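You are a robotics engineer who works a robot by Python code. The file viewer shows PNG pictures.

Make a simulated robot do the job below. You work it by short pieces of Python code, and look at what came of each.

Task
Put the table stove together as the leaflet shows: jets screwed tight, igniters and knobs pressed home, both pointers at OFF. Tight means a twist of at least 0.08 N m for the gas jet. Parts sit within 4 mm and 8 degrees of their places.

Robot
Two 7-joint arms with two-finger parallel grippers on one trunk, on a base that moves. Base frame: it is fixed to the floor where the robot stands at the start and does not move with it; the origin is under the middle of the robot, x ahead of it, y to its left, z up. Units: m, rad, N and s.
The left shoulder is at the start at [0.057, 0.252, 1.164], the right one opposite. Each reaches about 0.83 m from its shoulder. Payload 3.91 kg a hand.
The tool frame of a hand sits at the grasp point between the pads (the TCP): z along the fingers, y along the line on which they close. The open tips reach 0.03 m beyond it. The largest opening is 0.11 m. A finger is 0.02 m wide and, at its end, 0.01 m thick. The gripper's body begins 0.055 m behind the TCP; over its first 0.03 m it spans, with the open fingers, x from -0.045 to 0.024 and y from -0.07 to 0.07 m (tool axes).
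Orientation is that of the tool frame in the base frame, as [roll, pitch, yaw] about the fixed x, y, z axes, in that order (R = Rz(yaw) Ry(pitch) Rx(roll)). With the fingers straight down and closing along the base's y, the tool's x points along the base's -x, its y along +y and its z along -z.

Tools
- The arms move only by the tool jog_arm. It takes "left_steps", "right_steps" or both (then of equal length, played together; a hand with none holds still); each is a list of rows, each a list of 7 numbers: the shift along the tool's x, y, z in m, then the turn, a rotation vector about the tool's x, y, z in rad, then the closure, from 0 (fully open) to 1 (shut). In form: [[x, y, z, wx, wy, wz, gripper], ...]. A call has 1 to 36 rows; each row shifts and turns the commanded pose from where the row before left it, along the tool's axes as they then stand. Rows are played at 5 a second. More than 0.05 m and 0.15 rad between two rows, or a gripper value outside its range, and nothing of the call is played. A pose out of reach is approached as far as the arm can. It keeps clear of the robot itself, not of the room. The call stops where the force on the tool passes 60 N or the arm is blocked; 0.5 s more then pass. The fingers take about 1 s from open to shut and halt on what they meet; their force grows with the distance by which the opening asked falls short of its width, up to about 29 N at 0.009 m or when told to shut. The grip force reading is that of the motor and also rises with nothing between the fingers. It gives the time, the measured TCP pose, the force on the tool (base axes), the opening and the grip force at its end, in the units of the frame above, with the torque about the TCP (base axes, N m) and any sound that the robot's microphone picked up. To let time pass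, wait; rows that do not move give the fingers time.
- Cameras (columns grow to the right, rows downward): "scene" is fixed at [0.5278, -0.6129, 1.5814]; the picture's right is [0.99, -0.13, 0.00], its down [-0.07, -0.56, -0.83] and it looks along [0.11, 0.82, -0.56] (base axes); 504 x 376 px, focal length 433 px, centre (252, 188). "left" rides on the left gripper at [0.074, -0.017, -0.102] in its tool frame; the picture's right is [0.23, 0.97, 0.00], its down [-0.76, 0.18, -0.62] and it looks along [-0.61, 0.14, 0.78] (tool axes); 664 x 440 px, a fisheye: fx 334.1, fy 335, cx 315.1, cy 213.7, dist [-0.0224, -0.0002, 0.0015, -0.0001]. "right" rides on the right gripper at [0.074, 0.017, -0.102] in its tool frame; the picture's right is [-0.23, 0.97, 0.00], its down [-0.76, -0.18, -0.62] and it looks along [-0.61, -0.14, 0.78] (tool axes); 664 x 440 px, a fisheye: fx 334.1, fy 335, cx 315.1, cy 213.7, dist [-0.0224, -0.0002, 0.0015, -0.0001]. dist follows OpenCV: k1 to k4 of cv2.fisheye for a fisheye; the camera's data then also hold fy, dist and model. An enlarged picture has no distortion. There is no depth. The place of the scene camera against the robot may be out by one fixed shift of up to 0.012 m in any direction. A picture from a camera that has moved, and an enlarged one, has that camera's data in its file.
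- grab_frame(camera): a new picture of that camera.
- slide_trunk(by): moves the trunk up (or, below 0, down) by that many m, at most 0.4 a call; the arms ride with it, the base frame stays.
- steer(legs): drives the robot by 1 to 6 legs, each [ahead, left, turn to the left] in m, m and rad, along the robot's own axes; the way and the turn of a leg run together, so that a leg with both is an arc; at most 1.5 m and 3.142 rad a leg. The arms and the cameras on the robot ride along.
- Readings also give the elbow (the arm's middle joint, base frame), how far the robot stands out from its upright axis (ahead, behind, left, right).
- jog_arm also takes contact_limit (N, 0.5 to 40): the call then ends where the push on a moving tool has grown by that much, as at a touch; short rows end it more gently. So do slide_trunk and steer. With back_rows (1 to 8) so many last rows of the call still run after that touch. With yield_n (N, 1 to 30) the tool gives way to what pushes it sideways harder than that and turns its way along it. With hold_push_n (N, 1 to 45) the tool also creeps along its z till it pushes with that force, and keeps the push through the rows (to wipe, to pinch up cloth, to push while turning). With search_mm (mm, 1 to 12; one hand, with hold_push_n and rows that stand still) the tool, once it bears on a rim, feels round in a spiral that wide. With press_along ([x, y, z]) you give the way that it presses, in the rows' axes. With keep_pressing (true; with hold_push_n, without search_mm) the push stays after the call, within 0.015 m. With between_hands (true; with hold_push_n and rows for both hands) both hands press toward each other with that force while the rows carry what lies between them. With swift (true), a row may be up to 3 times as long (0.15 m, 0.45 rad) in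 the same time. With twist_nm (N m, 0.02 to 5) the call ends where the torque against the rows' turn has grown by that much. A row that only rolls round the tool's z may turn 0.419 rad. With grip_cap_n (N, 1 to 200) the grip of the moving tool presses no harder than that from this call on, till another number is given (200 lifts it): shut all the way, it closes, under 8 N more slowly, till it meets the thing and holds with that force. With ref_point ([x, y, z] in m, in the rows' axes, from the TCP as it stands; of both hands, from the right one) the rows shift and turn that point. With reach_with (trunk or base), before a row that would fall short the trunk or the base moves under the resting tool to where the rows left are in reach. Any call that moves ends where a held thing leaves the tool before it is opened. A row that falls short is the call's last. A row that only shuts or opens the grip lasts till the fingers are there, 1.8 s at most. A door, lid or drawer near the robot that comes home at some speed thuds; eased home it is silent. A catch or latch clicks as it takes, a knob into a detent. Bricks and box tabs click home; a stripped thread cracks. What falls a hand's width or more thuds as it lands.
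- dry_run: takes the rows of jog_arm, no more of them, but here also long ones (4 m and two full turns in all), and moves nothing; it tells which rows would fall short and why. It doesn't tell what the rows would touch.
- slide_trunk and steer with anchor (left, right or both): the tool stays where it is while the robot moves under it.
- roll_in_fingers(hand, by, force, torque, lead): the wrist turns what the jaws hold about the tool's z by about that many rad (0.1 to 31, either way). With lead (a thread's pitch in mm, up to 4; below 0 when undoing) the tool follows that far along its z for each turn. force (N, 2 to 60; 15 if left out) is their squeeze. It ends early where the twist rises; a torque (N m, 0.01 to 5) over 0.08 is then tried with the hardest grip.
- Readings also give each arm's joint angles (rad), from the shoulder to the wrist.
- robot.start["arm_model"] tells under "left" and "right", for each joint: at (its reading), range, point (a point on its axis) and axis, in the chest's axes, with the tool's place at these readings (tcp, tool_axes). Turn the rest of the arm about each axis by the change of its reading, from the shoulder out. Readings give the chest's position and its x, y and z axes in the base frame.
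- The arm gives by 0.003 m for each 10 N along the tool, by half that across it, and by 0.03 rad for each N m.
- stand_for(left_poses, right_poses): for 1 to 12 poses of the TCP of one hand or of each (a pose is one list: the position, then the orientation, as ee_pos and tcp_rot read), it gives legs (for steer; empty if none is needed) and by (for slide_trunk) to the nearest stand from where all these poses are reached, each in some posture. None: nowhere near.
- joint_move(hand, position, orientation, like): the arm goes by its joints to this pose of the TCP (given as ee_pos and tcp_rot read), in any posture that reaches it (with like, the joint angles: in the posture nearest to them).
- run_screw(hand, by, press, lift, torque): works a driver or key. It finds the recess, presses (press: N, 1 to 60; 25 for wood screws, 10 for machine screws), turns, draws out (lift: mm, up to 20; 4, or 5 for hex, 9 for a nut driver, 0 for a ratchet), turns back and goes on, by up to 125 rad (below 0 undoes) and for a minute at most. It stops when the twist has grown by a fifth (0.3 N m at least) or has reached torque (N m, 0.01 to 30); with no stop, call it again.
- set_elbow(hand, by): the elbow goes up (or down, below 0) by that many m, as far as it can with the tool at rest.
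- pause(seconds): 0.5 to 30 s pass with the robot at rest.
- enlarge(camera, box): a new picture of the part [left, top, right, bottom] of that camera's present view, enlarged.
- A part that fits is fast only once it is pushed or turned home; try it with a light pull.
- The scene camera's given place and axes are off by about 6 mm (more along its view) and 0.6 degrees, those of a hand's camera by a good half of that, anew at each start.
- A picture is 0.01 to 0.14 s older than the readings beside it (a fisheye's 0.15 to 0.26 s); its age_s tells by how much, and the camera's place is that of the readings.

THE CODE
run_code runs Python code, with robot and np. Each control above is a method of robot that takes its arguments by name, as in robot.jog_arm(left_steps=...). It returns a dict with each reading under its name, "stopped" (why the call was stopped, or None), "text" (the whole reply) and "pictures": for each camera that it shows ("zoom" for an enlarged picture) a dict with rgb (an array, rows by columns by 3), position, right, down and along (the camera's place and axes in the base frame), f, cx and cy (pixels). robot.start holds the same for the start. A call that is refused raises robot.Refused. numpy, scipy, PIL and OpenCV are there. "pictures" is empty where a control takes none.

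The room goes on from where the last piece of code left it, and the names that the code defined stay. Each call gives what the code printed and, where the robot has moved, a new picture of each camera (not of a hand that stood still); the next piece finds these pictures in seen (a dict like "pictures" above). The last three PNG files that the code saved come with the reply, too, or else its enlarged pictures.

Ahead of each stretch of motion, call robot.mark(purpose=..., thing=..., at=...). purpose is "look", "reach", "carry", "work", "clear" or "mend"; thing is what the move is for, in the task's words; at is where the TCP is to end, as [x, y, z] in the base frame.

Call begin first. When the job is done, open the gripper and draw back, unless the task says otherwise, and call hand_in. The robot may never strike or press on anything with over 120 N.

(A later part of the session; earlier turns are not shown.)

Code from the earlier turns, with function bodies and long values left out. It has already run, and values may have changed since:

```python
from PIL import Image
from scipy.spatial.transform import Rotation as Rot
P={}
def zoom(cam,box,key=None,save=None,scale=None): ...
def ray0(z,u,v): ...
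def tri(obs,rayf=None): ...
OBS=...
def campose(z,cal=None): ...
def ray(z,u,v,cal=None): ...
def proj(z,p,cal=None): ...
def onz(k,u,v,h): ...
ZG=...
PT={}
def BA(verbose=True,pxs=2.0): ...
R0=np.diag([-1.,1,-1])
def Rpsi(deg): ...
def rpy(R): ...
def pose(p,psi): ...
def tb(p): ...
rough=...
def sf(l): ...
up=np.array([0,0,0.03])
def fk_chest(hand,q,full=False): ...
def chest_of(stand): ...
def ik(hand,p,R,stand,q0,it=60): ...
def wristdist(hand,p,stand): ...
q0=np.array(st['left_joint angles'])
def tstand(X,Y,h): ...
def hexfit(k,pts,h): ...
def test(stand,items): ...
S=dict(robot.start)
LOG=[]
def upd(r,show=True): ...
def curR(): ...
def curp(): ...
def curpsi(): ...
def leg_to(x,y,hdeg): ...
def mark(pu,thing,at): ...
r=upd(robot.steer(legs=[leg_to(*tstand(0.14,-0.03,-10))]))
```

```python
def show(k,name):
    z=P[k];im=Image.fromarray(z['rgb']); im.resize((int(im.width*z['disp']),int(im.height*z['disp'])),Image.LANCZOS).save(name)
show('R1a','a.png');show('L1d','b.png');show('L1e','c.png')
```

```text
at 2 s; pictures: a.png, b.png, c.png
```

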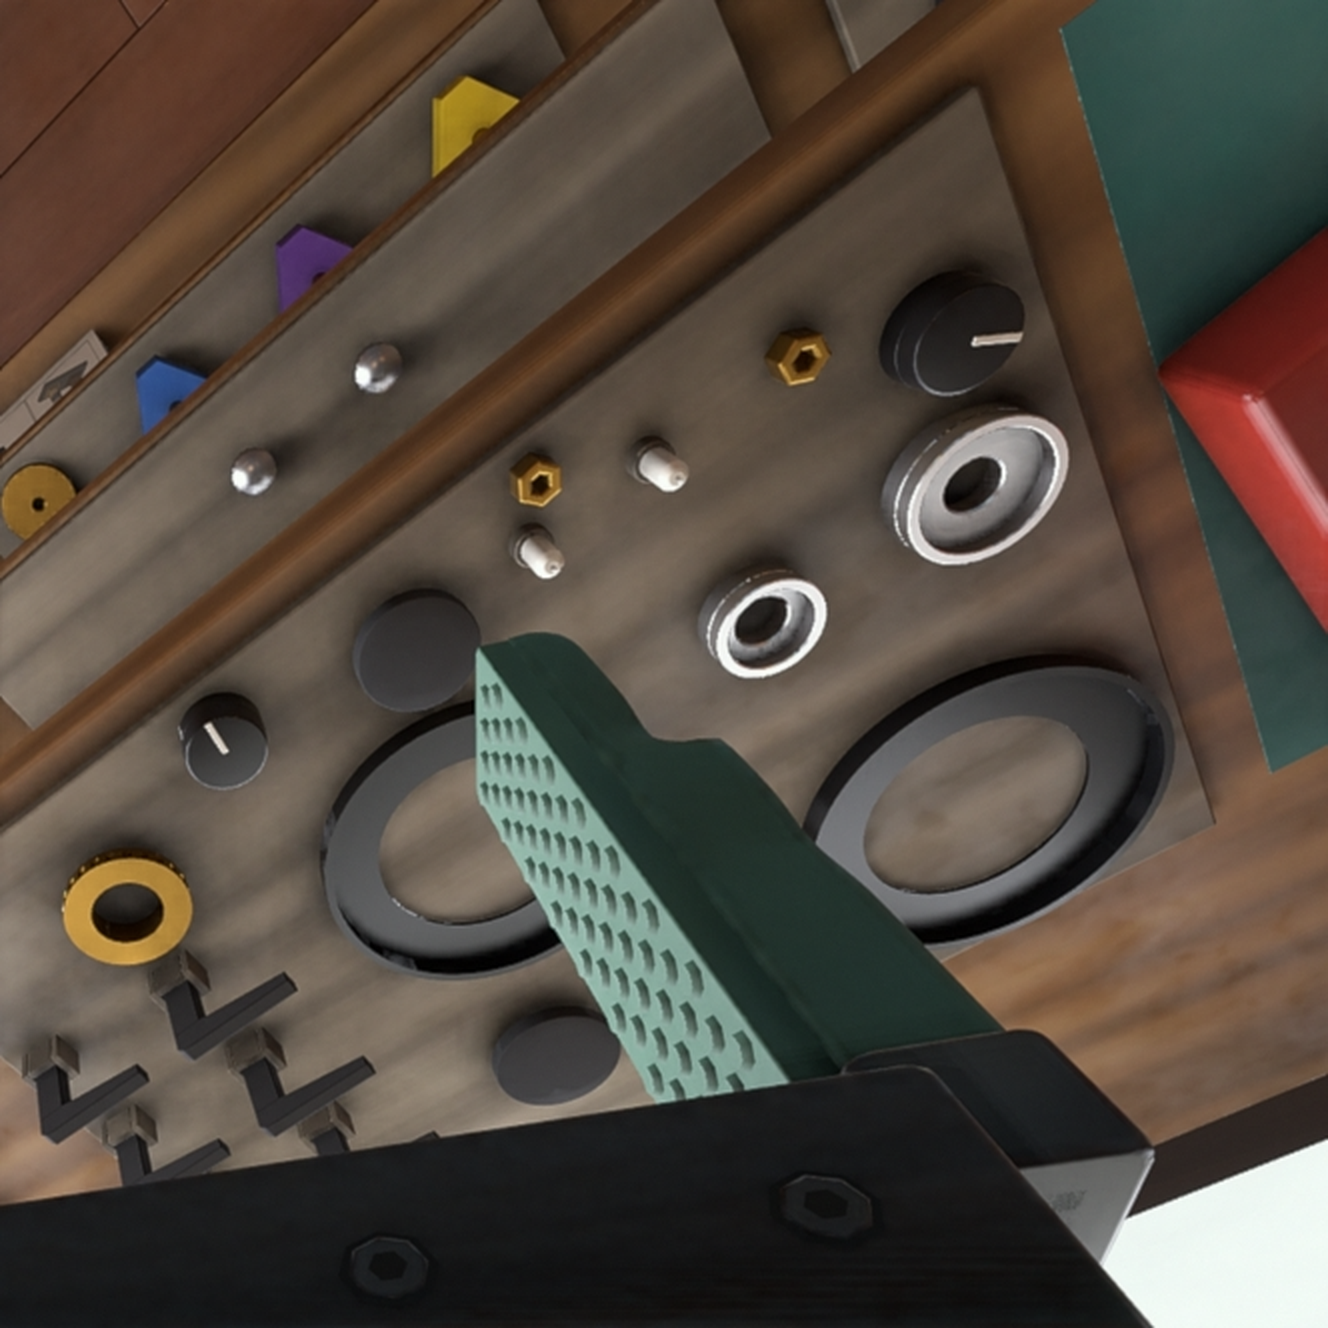

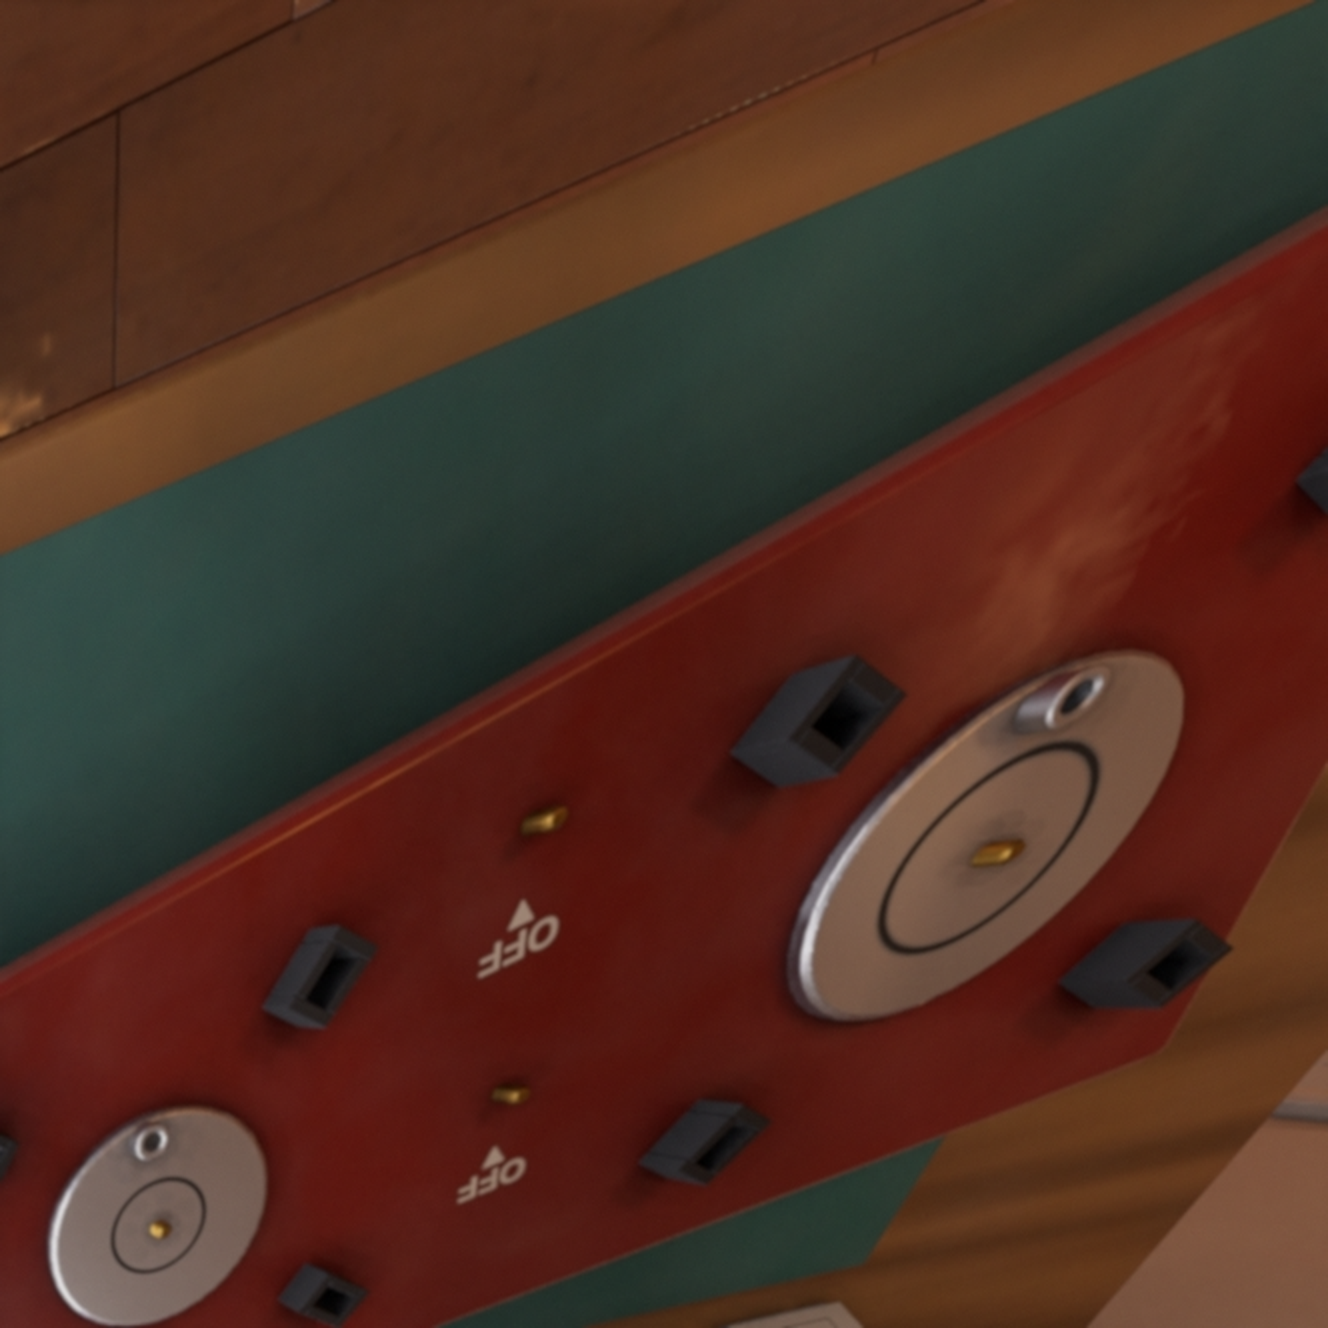

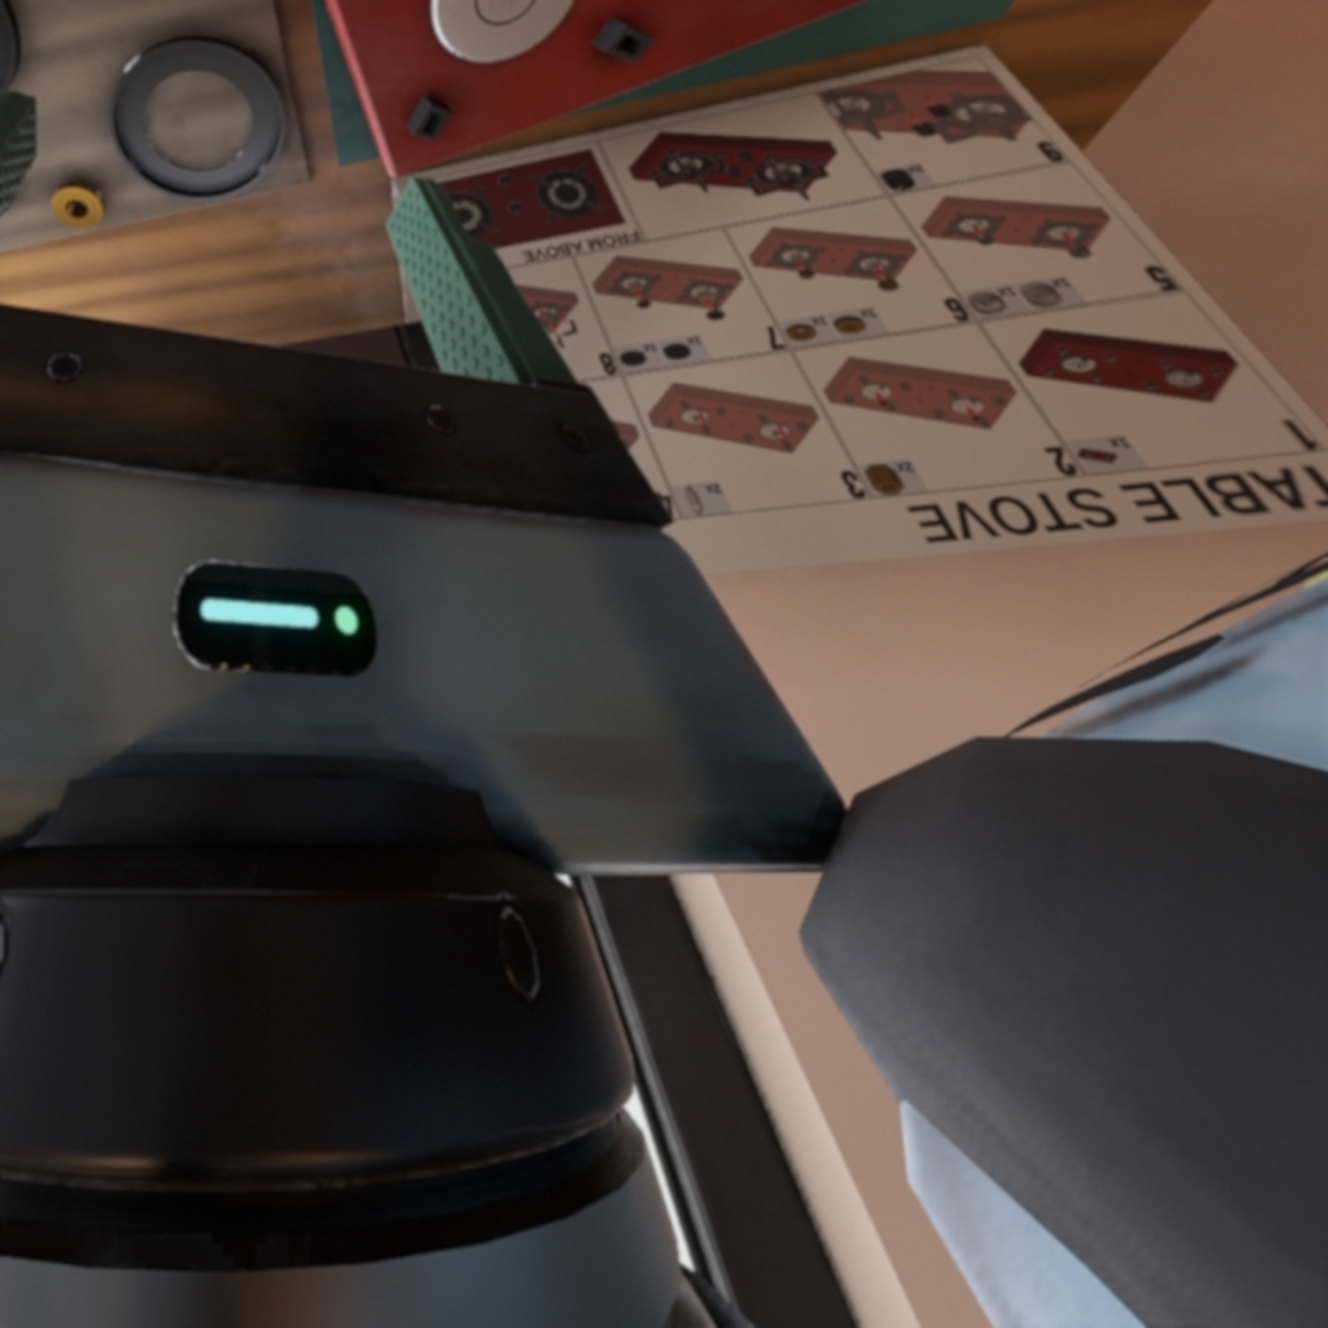

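```python
def add(k,**kw):
    for n,(u,v) in kw.items():
        OBS[n]=[o for o in OBS.get(n,[]) if o[0]!=k]+[(k,u,v)]
add('L1a',studS=(473,816),sockS=(453,668),spinF=(1147,116),offF=(1084,257),offB=(1037,675),spinB=(1084,589),hS_fr=(166,693),hS_fl=(755,390),hS_br=(286,1124),hS_bl=(765,935),matBR=(56,1234))
add('S4',offB=(1020,624),spinB=(937,605))
add('S8',matBR=(664,114),trayBL=(759,148))
add('L1b',baseS=(476,391),baseL=(832,273),crownS=(507,1230),trayBL=(1226,1150))
add('S1',baseL=(600,256));add('S9',crownS=(458,220))
add('L1c',jetA=(1127,724),jetB=(928,728),knobA_in=(1235,766),knobA_out=(1268,782),knobB_in=(664,856),knobB_out=(640,819),crownL=(617,990))
add('R1a',jetA=(805,361),jetB=(540,484),ignA=(680,478),ignB=(553,566),knobA_in=(973,342),knobA_out=(1021,337),knobB_in=(225,752),knobB_out=(208,724),crownL=(127,912),baseS=(768,625),baseL=(984,488),trayBL=(1215,822),matBR=(1273,771))
add('L1d',studL=(1015,850),sockL=(1077,697),hL_fr=(850,716),hL_br=(722,1146),hL_bl=(1179,963),matBL=(867,1261))
ZG[6].append('matBR');ZG+= [['offF','offB'],['spinF','spinB'],['baseS','baseL'],['crownS','crownL']]
BA()
```

```text
scene [ 3.5328 10.7259 -0.6212 -3.0805 -0.9802 -7.031 ] sd [1.9 2.4 2.1 1.6 2.2 1.7]
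left [-0.3745  0.2292  1.47   10.6978  3.6575 -1.7452] sd [2.1 1.9 2.2 1.7 1.6 1.8]
right [ 0.2107  1.6493 -0.6087  2.8057  0.4339 -3.5359] sd [1.6 1.9 2.  2.6 2.2 2.2]
jetA [0.5448 0.1674 0.914 ] [1.9 2.  2.3] [('S1', [0.26, 0.05]), ('L0a', [-0.02, -0.17]), ('L1c', [0.26, -0.43]), ('R1a', [0.02, -0.27])]
jetB [0.5507 0.0813 0.9139] [1.8 1.8 2.3] [('S2', [-0.01, -0.07]), ('L0a', [0.4, -0.05]), ('R0a', [-0.43, 0.44]), ('L1c', [-0.75, -0.52]), ('R1a', [0.28, 0.02])]
ignA [0.5601 0.1203 0.9305] [1.9 1.9 2.3] [('S1', [-0.14, -0.12]), ('L0a', [0.45, -0.13]), ('R0a', [-0.78, 0.53]), ('R1a', [0.03, 0.02])]
ignB [0.5741 0.0772 0.9305] [1.8 1.8 2.3] [('S2', [-0.19, 0.17]), ('L0a', [0.22, -0.11]), ('R0a', [-0.19, 0.77]), ('R1a', [0.64, 0.2])]
knobA_in [0.5568 0.2133 0.9222] [2.  2.1 2.3] [('S1', [0.24, -0.34]), ('L0a', [-0.11, -0.65]), ('L1c', [-0.33, 0.21]), ('R1a', [-0.11, -0.18])]
knobB_in [ 0.6016 -0.0508  0.9222] [1.7 1.7 2.3] [('S5', [0.2, -0.03]), ('L0b', [0.19, -0.14]), ('R0a', [0.06, -0.03]), ('L1c', [-1.16, -0.59]), ('R1a', [0.09, -0.38])]
studS [0.643  0.4129 0.9588] [2.4 2.6 2.3] [('S3', [-0.15, 0.14]), ('L0c', [-1.34, 0.39]), ('L1a', [0.36, 0.2])]
studL [0.5213 0.6336 0.9588] [2.7 3.1 2.3] [('S4', [-0.17, 0.11]), ('L0c', [0.28, 0.48]), ('L1d', [-0.11, 0.1])]
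sockS [0.6129 0.3963 0.9583] [2.3 2.5 2.3] [('S3', [0.26, -0.13]), ('L0c', [-0.67, -0.33]), ('L1a', [0.14, -0.26])]
sockL [0.4908 0.6173 0.9584] [2.6 3.  2.3] [('S4', [0.18, 0.08]), ('L0c', [0.09, -0.61]), ('L1d', [0.09, 0.05])]
spinF [0.521  0.4904 0.9545] [2.4 2.7 2.4] [('S4', [-0.53, -0.45]), ('L0c', [0.56, -0.25]), ('L1a', [-0.33, 0.19])]
offF [0.5386 0.5007 0.9438] [2.5 2.7 2.4] [('S4', [-0.03, -0.21]), ('L0c', [-0.2, -1.3]), ('L1a', [-0.02, 0.14])]
knobB_out [ 0.5876 -0.0535  0.9223] [1.7 1.6 2.3] [('S5', [0.34, 0.05]), ('L0b', [0.8, -0.59]), ('R0a', [0.09, 0.4]), ('L1c', [-1.59, -1.72]), ('R1a', [-0.07, -0.22])]
knobA_out [0.561  0.2271 0.9222] [2.  2.1 2.3] [('S1', [0.35, -0.4]), ('L0a', [0.19, -0.7]), ('L1c', [-0.8, -0.07]), ('R1a', [-0.4, -0.25])]
crownL [ 0.6617 -0.1135  0.9169] [1.7 1.6 2.3] [('S12', [0.23, 0.13]), ('L0b', [0.3, -0.39]), ('R0a', [0.62, -0.41]), ('L1c', [-1.18, -0.4]), ('R1a', [0.21, -0.57])]
baseS [0.634  0.151  0.9187] [2.  2.  2.3] [('S1', [-0.04, -0.1]), ('R0a', [-0.43, -0.76]), ('L1b', [-0.26, 0.21]), ('R1a', [1.3, 0.28])]
stoveFR [0.5996 0.2836 0.9411] [2.2 2.3 2.4] [('S3', [0.14, -0.22]), ('L0c', [-0.39, -1.39])]
stoveFL [0.3866 0.6685 0.9411] [2.7 3.2 2.4] [('S13', [-1.09, -1.03]), ('L0c', [-0.2, 0.14])]
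stoveBL [0.5658 0.7711 0.9411] [3.  3.7 2.4] [('S4', [0.28, 0.27]), ('L0c', [0.81, -0.71])]
matFL [0.3391 0.7007 0.8948] [2.8 3.3 2.5] [('S13', [-0.59, 0.06]), ('L0c', [-0.02, 0.16])]
matBL [0.6531 0.8028 0.8948] [3.2 3.7 2.5] [('S4', [-0.01, 0.48]), ('L0c', [0.6, -1.03]), ('L1d', [0.46, 1.65])]
hS_fr [0.6209 0.3331 0.9601] [2.2 2.3 2.3] [('S3', [0.15, -0.21]), ('L0c', [-0.11, 0.24]), ('L1a', [-0.1, -0.31])]
hS_fl [0.5628 0.4371 0.9601] [2.4 2.5 2.3] [('S3', [-0.02, -0.01]), ('L0c', [-1.88, -0.38]), ('L1a', [0.32, 0.11])]
hS_br [0.7237 0.3912 0.9601] [2.5 2.5 2.3] [('S3', [-0.31, 0.14]), ('L0c', [1.15, -0.26]), ('L1a', [-0.28, 0.88])]
hS_bl [0.6661 0.4957 0.9601] [2.6 2.7 2.3] [('S3', [-0.23, 0.18]), ('L0c', [-0.3, 0.29]), ('L1a', [0.14, 0.35])]
hL_fr [0.4985 0.5545 0.9601] [2.5 2.8 2.3] [('S4', [-0.46, -0.47]), ('L0c', [-0.04, -0.82]), ('L1d', [-0.34, 0.55])]
hL_br [0.6028 0.6113 0.9601] [2.7 3.  2.3] [('S4', [0.27, 0.38]), ('L0c', [-0.33, -0.45]), ('L1d', [0.91, 0.03])]
hL_bl [0.5445 0.7175 0.9601] [2.9 3.3 2.3] [('S4', [-0.06, 0.57]), ('L0c', [-0.39, -0.26]), ('L1d', [0.7, 0.81])]
sup0t [ 0.6956 -0.0566  0.9559] [1.8 1.8 2.3] [('S6', [-0.23, 0.35]), ('L0b', [0.44, 1.15])]
sup1t [ 0.7539 -0.0368  0.9558] [1.9 1.9 2.3] [('S6', [-0.17, 0.22]), ('L0b', [0.25, 1.22])]
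sup4t [ 0.7195 -0.1302  0.9558] [1.8 1.7 2.3] [('S7', [-0.2, 0.21]), ('L0b', [0.23, 1.28])]
sup5t [ 0.7779 -0.1107  0.9556] [1.9 1.8 2.3] [('S10', [-0.11, -0.16]), ('L0b', [-0.47, 0.67])]
sup6t [ 0.8362 -0.0913  0.9557] [2.  1.9 2.3] [('S10', [-0.11, -0.02]), ('L0b', [-0.22, 0.63])]
offB [0.6085 0.5396 0.9438] [2.6 2.9 2.4] [('L1a', [0.04, -0.2]), ('S4', [0.2, 0.0])]
spinB [0.5913 0.5294 0.9545] [2.5 2.8 2.4] [('L1a', [0.08, -0.12]), ('S4', [0.18, 0.11])]
matBR [0.7989 0.3523 0.8948] [2.5 2.6 2.5] [('L1a', [-0.36, 0.18]), ('S8', [-0.03, -0.29]), ('R1a', [-0.34, -0.4])]
trayBL [0.8111 0.3286 0.902 ] [2.5 2.5 2.5] [('S8', [0.22, -0.11]), ('L1b', [-0.22, -0.43]), ('R1a', [0.33, -0.38])]
baseL [0.6107 0.2213 0.9188] [2.1 2.1 2.3] [('L1b', [-0.0, 0.32]), ('S1', [-0.32, 0.25]), ('R1a', [0.42, 0.14])]
crownS [0.8389 0.13   0.9166] [2.3 2.2 2.3] [('L1b', [-0.72, -0.28]), ('S9', [0.08, -0.49])]
cost 63.065062304644016 294
at 2 s; pictures: none, as the robot has not moved
```

```python
WMAX=0.11
G={'g':0.0}
def gclos(w): return float(np.clip(1-w/WMAX,0,1))
def Rof(psi,tx=0,ty=0): return Rot.from_rotvec([tx,ty,0]).as_matrix()@Rpsi(psi)
def split(R):
    z=R[:,2]; ax=np.cross([0,0,-1.],z); s=np.linalg.norm(ax)
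    rv=ax/s*np.arcsin(s) if s>1e-9 else np.zeros(3)
    M=Rot.from_rotvec(rv).as_matrix().T@R@R0.T
    return np.degrees(np.arctan2(M[1,0],M[0,0])),rv[0],rv[1]
PSI={'v':-10.}
def psi_now():
    a=split(curR())[0]; a+=360*np.round((PSI['v']-a)/360); PSI['v']=a; return a
def plan(wps,smooth=0.5,wv=38.):
    # wps: dicts with p, psi, w (opening) , v, tilt
    _,tx,ty=split(curR())
    st=np.r_[curp(),psi_now(),tx,ty,G['g']];X=[st];T=[0.]
    for w in wps:
        x=X[-1].copy()
        if 'p' in w: x[:3]=w['p']
        if 'd' in w: x[:3]+=w['d']
        if 'psi' in w: x[3]=w['psi']
        if 'tilt' in w: x[4:6]=w['tilt']
        if 'w' in w: x[6]=gclos(w['w'])
        dt=max(np.linalg.norm(x[:3]-X[-1][:3])/w.get('v',0.2),abs(x[3]-X[-1][3])/wv,np.degrees(np.linalg.norm(x[4:6]-X[-1][4:6]))/wv,w.get('t',0.02))
        X.append(x);T.append(T[-1]+dt)
    X=np.array(X);n=int(np.ceil((T[-1]+smooth)/0.2-1e-6));k=(n*0.2-smooth)/T[-1];T=np.array(T)*k
    out=[]
    for i in range(1,n+1):
        ts=np.linspace(i*0.2-smooth,i*0.2,21)
        out.append([np.interp(ts,T,X[:,j]).mean() for j in range(7)])
    out=np.array(out);rows=[];p=curp();R=curR()
    for x in out:
        Rn=Rof(*x[3:6]); rows.append([float(a) for a in np.r_[R.T@(x[:3]-p),Rot.from_matrix(R.T@Rn).as_rotvec(),np.clip(x[6],0,1)]]); p=x[:3];R=Rn
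    return rows,out
def go(wps,smooth=0.5,check=True,tail=None,**kw):
    rows,out=plan(wps,smooth)
    if tail: rows+=tail
    if check:
        d=robot.dry_run(left_steps=rows[:36])
        if 'fall' in d['text'] and 'no row' not in d['text'].lower() and 'none' not in d['text'].lower():
            print('DRY:',d['text']); 
            if check!='force': return None
    for i in range(0,len(rows),36):
        r=robot.jog_arm(left_steps=rows[i:i+36],**kw); G['g']=rows[i:i+36][-1][6]
        if r['stopped']: break
    PSI['v']=out[-1][3]
    return upd(r)
V=lambda *a: np.array(a,float)
jA=PT['jetA']
wps=[dict(p=V(jA[0],jA[1],1.0),psi=17.3,w=0.036,tilt=(0,0))]
rows,out=plan(wps);print(len(rows));print(robot.dry_run(left_steps=rows)['text'])
```

```text
9
every row is in reach
at 2 s; pictures: scene
```

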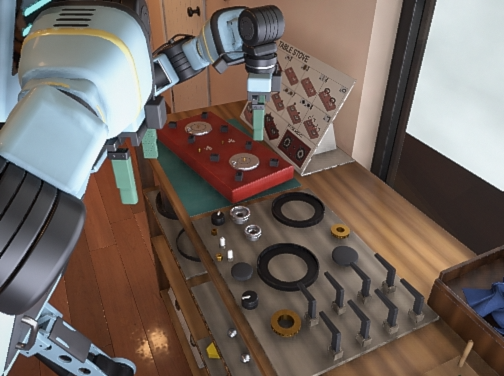

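```python
def go(wps,smooth=0.5,check=True,tail=None,**kw):
    rows,out=plan(wps,smooth)
    if tail: rows+=tail
    if check:
        d=robot.dry_run(left_steps=rows[:36])
        if 'every row is in reach' not in d['text']:
            print('DRY:',d['text'])
            if check!='force': raise RuntimeError('not in reach')
    for i in range(0,len(rows),36):
        r=robot.jog_arm(left_steps=rows[i:i+36],**kw); G['g']=rows[i:i+36][-1][6]
        if r['stopped']: break
    PSI['v']=out[-1][3]
    return upd(r)
def fish(z,p):
    o,R=campose(z);q=(p-o)@R;r=np.hypot(q[0],q[1]);t=np.arctan2(r,q[2]);k=z['dist']
    td=t*(1+k[0]*t**2+k[1]*t**4+k[2]*t**6+k[3]*t**8)
    return np.array([z['cx']+z['f']*td*q[0]/r,z['cy']+z['fy']*td*q[1]/r])
def look(key,p,half=60,save='a.png',cam='left',scale=None):
    z=robot.grab_frame(camera=cam)['pictures'][cam];z['cam']=cam;z['disp']=1
    if cam=='scene':
        u,v=proj(z,p);hw,hh=half,half*0.75;W,H=504,376
    else:
        u,v=fish(z,p);hw=hh=half;W,H=664,440
    u=np.clip(u,hw,W-hw);v=np.clip(v,hh,H-hh)
    z=zoom(cam,[u-hw,v-hh,u+hw,v+hh],key,save,scale)
    z['tp']=curp();z['tR']=curR();z['w']=S['left_gripper_width'];z['base']=S['robot x, y, heading']
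    return z
go(wps)
z=look('L2a',PT['jetA']*0.6+0.4*(curp()-[0,0,.03]),110,'a.png')
z=look('L2b',PT['jetB'],80,'b.png')
```

```text
t 4.2 stop None p [0.5436, 0.1673, 0.9983] psi 17.51 tilt [0.23 0.04] F [0.1, -0.1, 0.9] T [0.02, -0.03, 0.0] w 0.0357 gf 0.0 q [2.086, 0.988, -1.59, 2.314, 1.649, -1.581, 1.812]
    left joints allow a turn about the tool's z of: [4.712, -1.222]
at 4 s; pictures: scene, left, a.png, b.png
```

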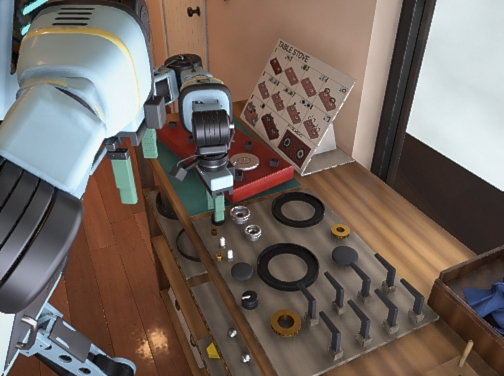

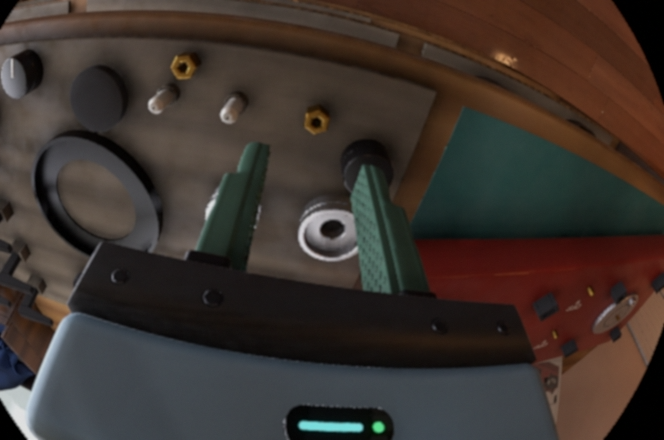

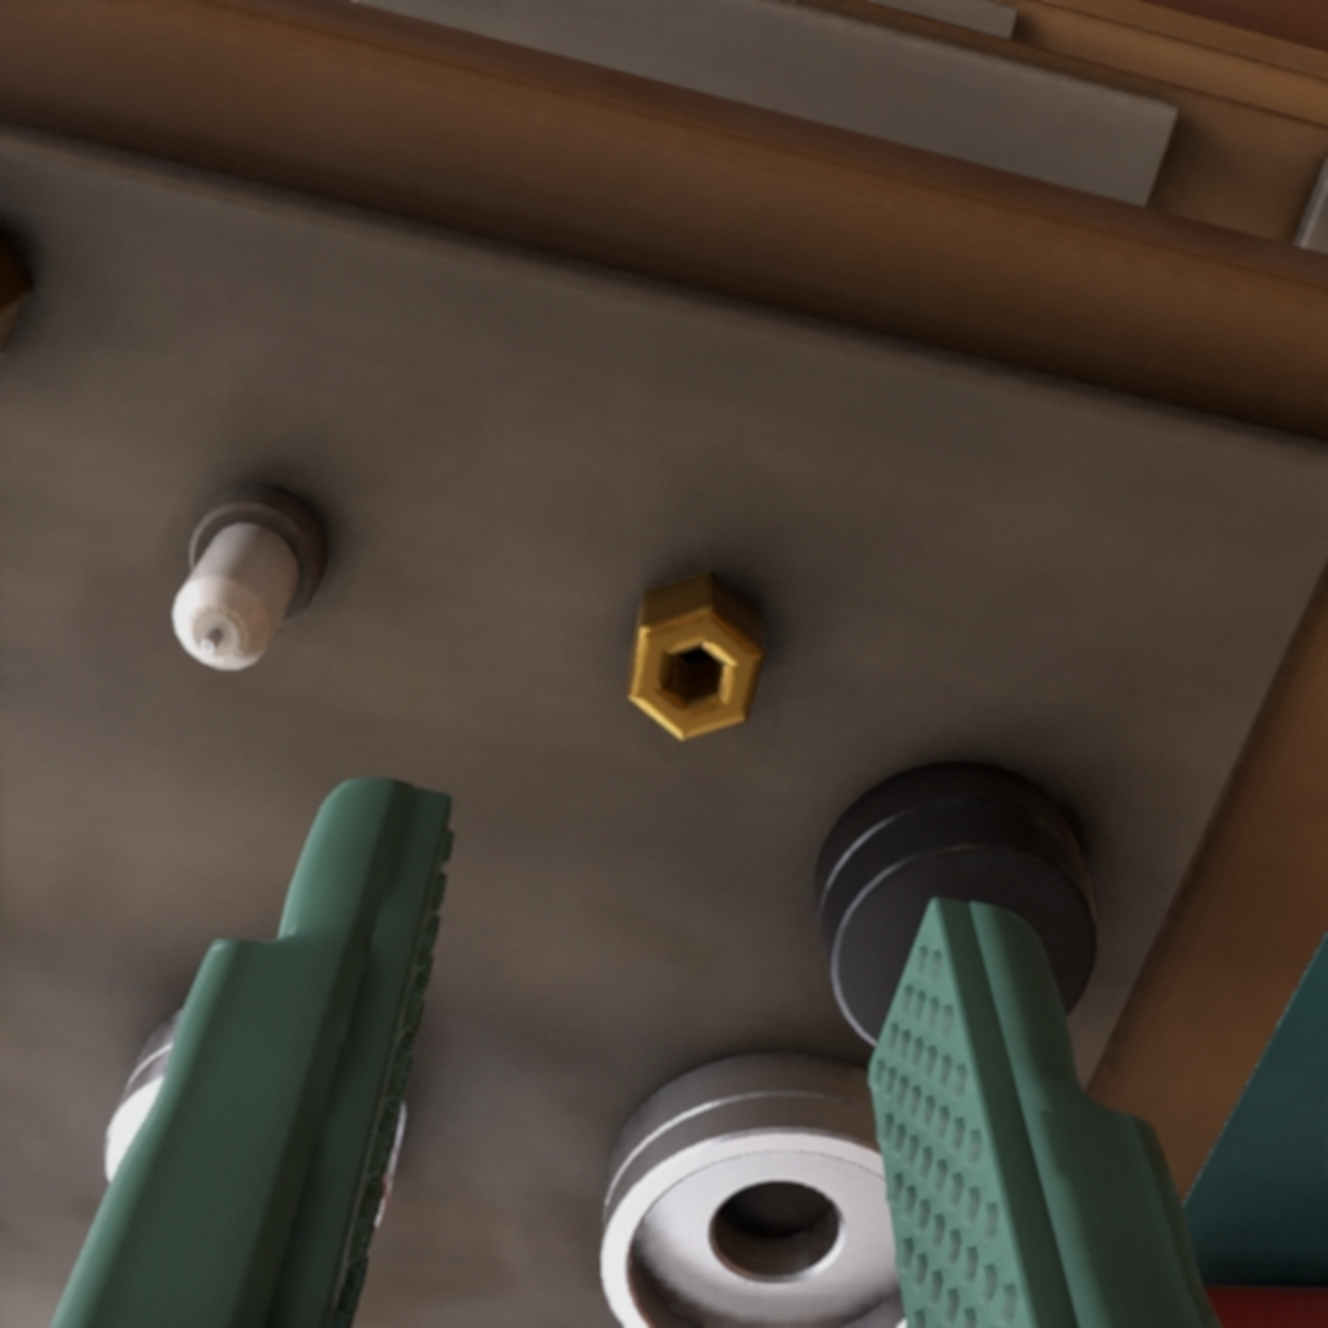

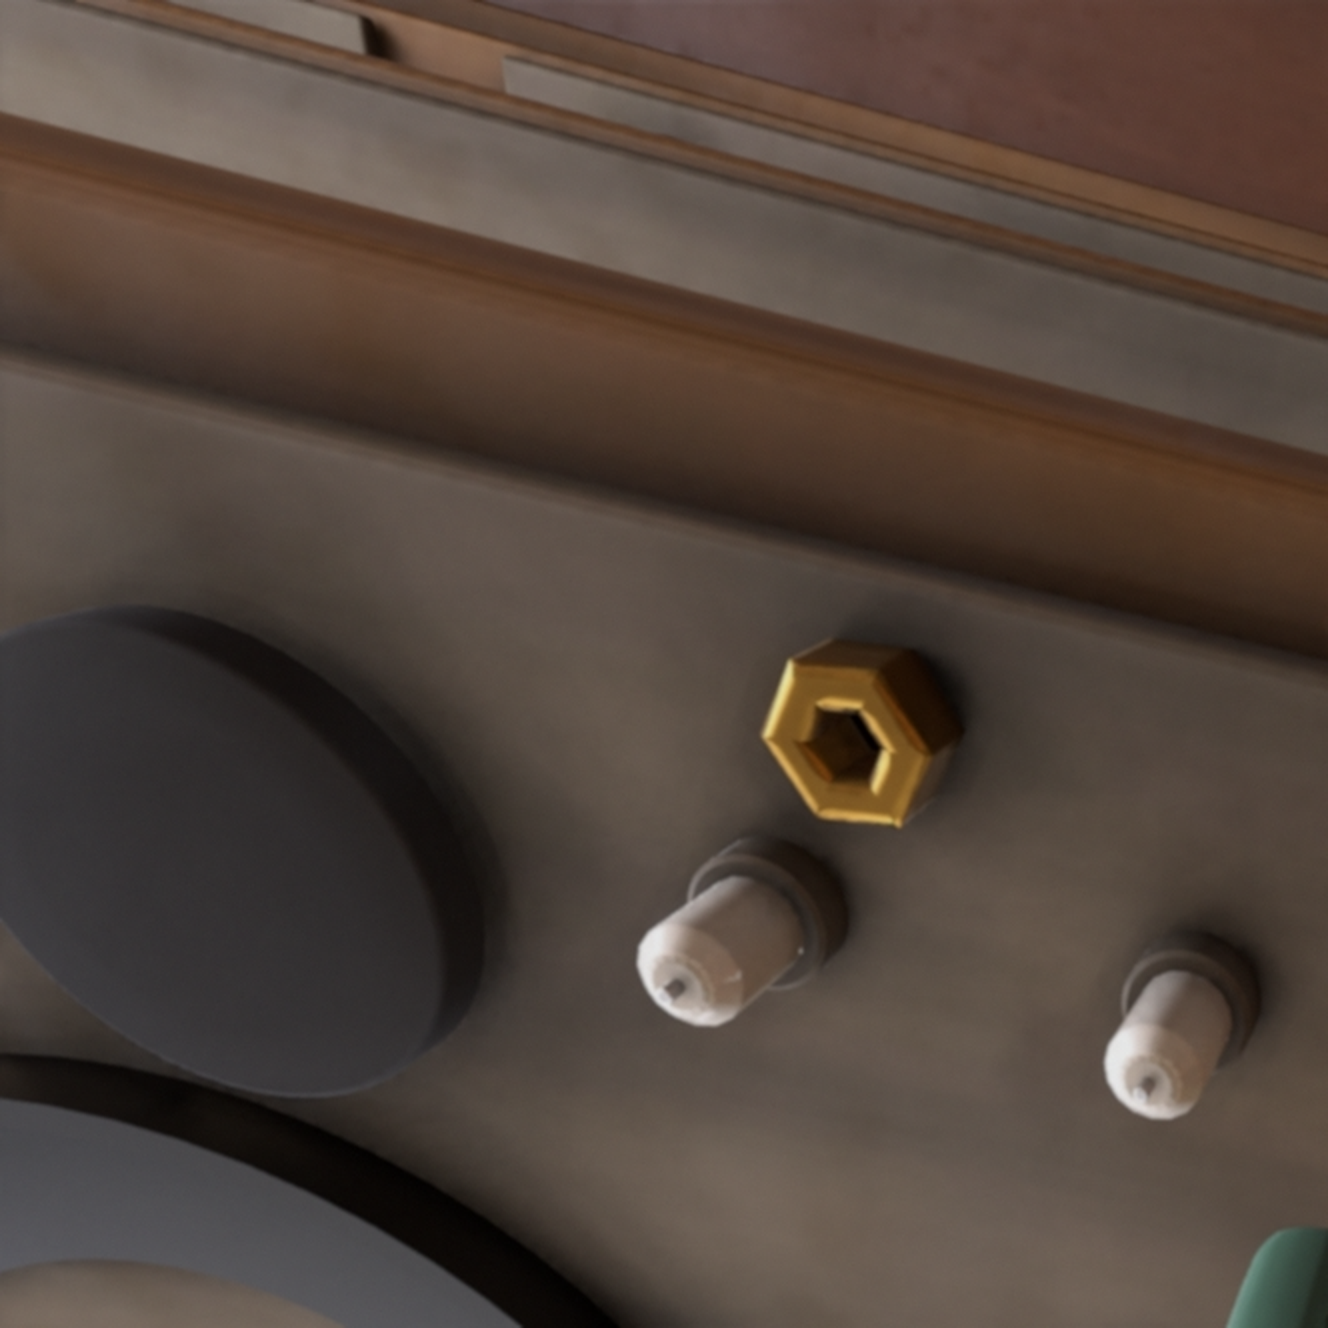

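```python
z=look('S14',curp()-[0,0,.045],42,'a.png','scene')
z=look('L2c',PT['knobB_in'],60,'b.png')
z=look('L2d',PT['offF'],70,'c.png')
z=P['L2a'];o,Rc=campose(z,{'left':np.zeros(6)})
print(z['tR'].T@(o-z['tp']),z['tR'].T@Rc)
z=P['L0a'];o,Rc=campose(z,{'left':np.zeros(6)});Rt=Rot.from_euler('xyz',robot.start['left_tcp_rot']).as_matrix()
print(Rt.T@(o-robot.start['left_ee_pos']),Rt.T@Rc)
```

```text
[ 0.074  -0.0162 -0.1026] [[ 0.2239 -0.7625 -0.607 ]
 [ 0.9746  0.1737  0.1412]
 [-0.0022 -0.6232  0.7821]]
[ 0.0731 -0.0156 -0.1032] [[ 0.2269 -0.7612 -0.6076]
 [ 0.9739  0.1773  0.1416]
 [-0.0001 -0.6238  0.7816]]
at 4 s; pictures: a.png, b.png, c.png
```

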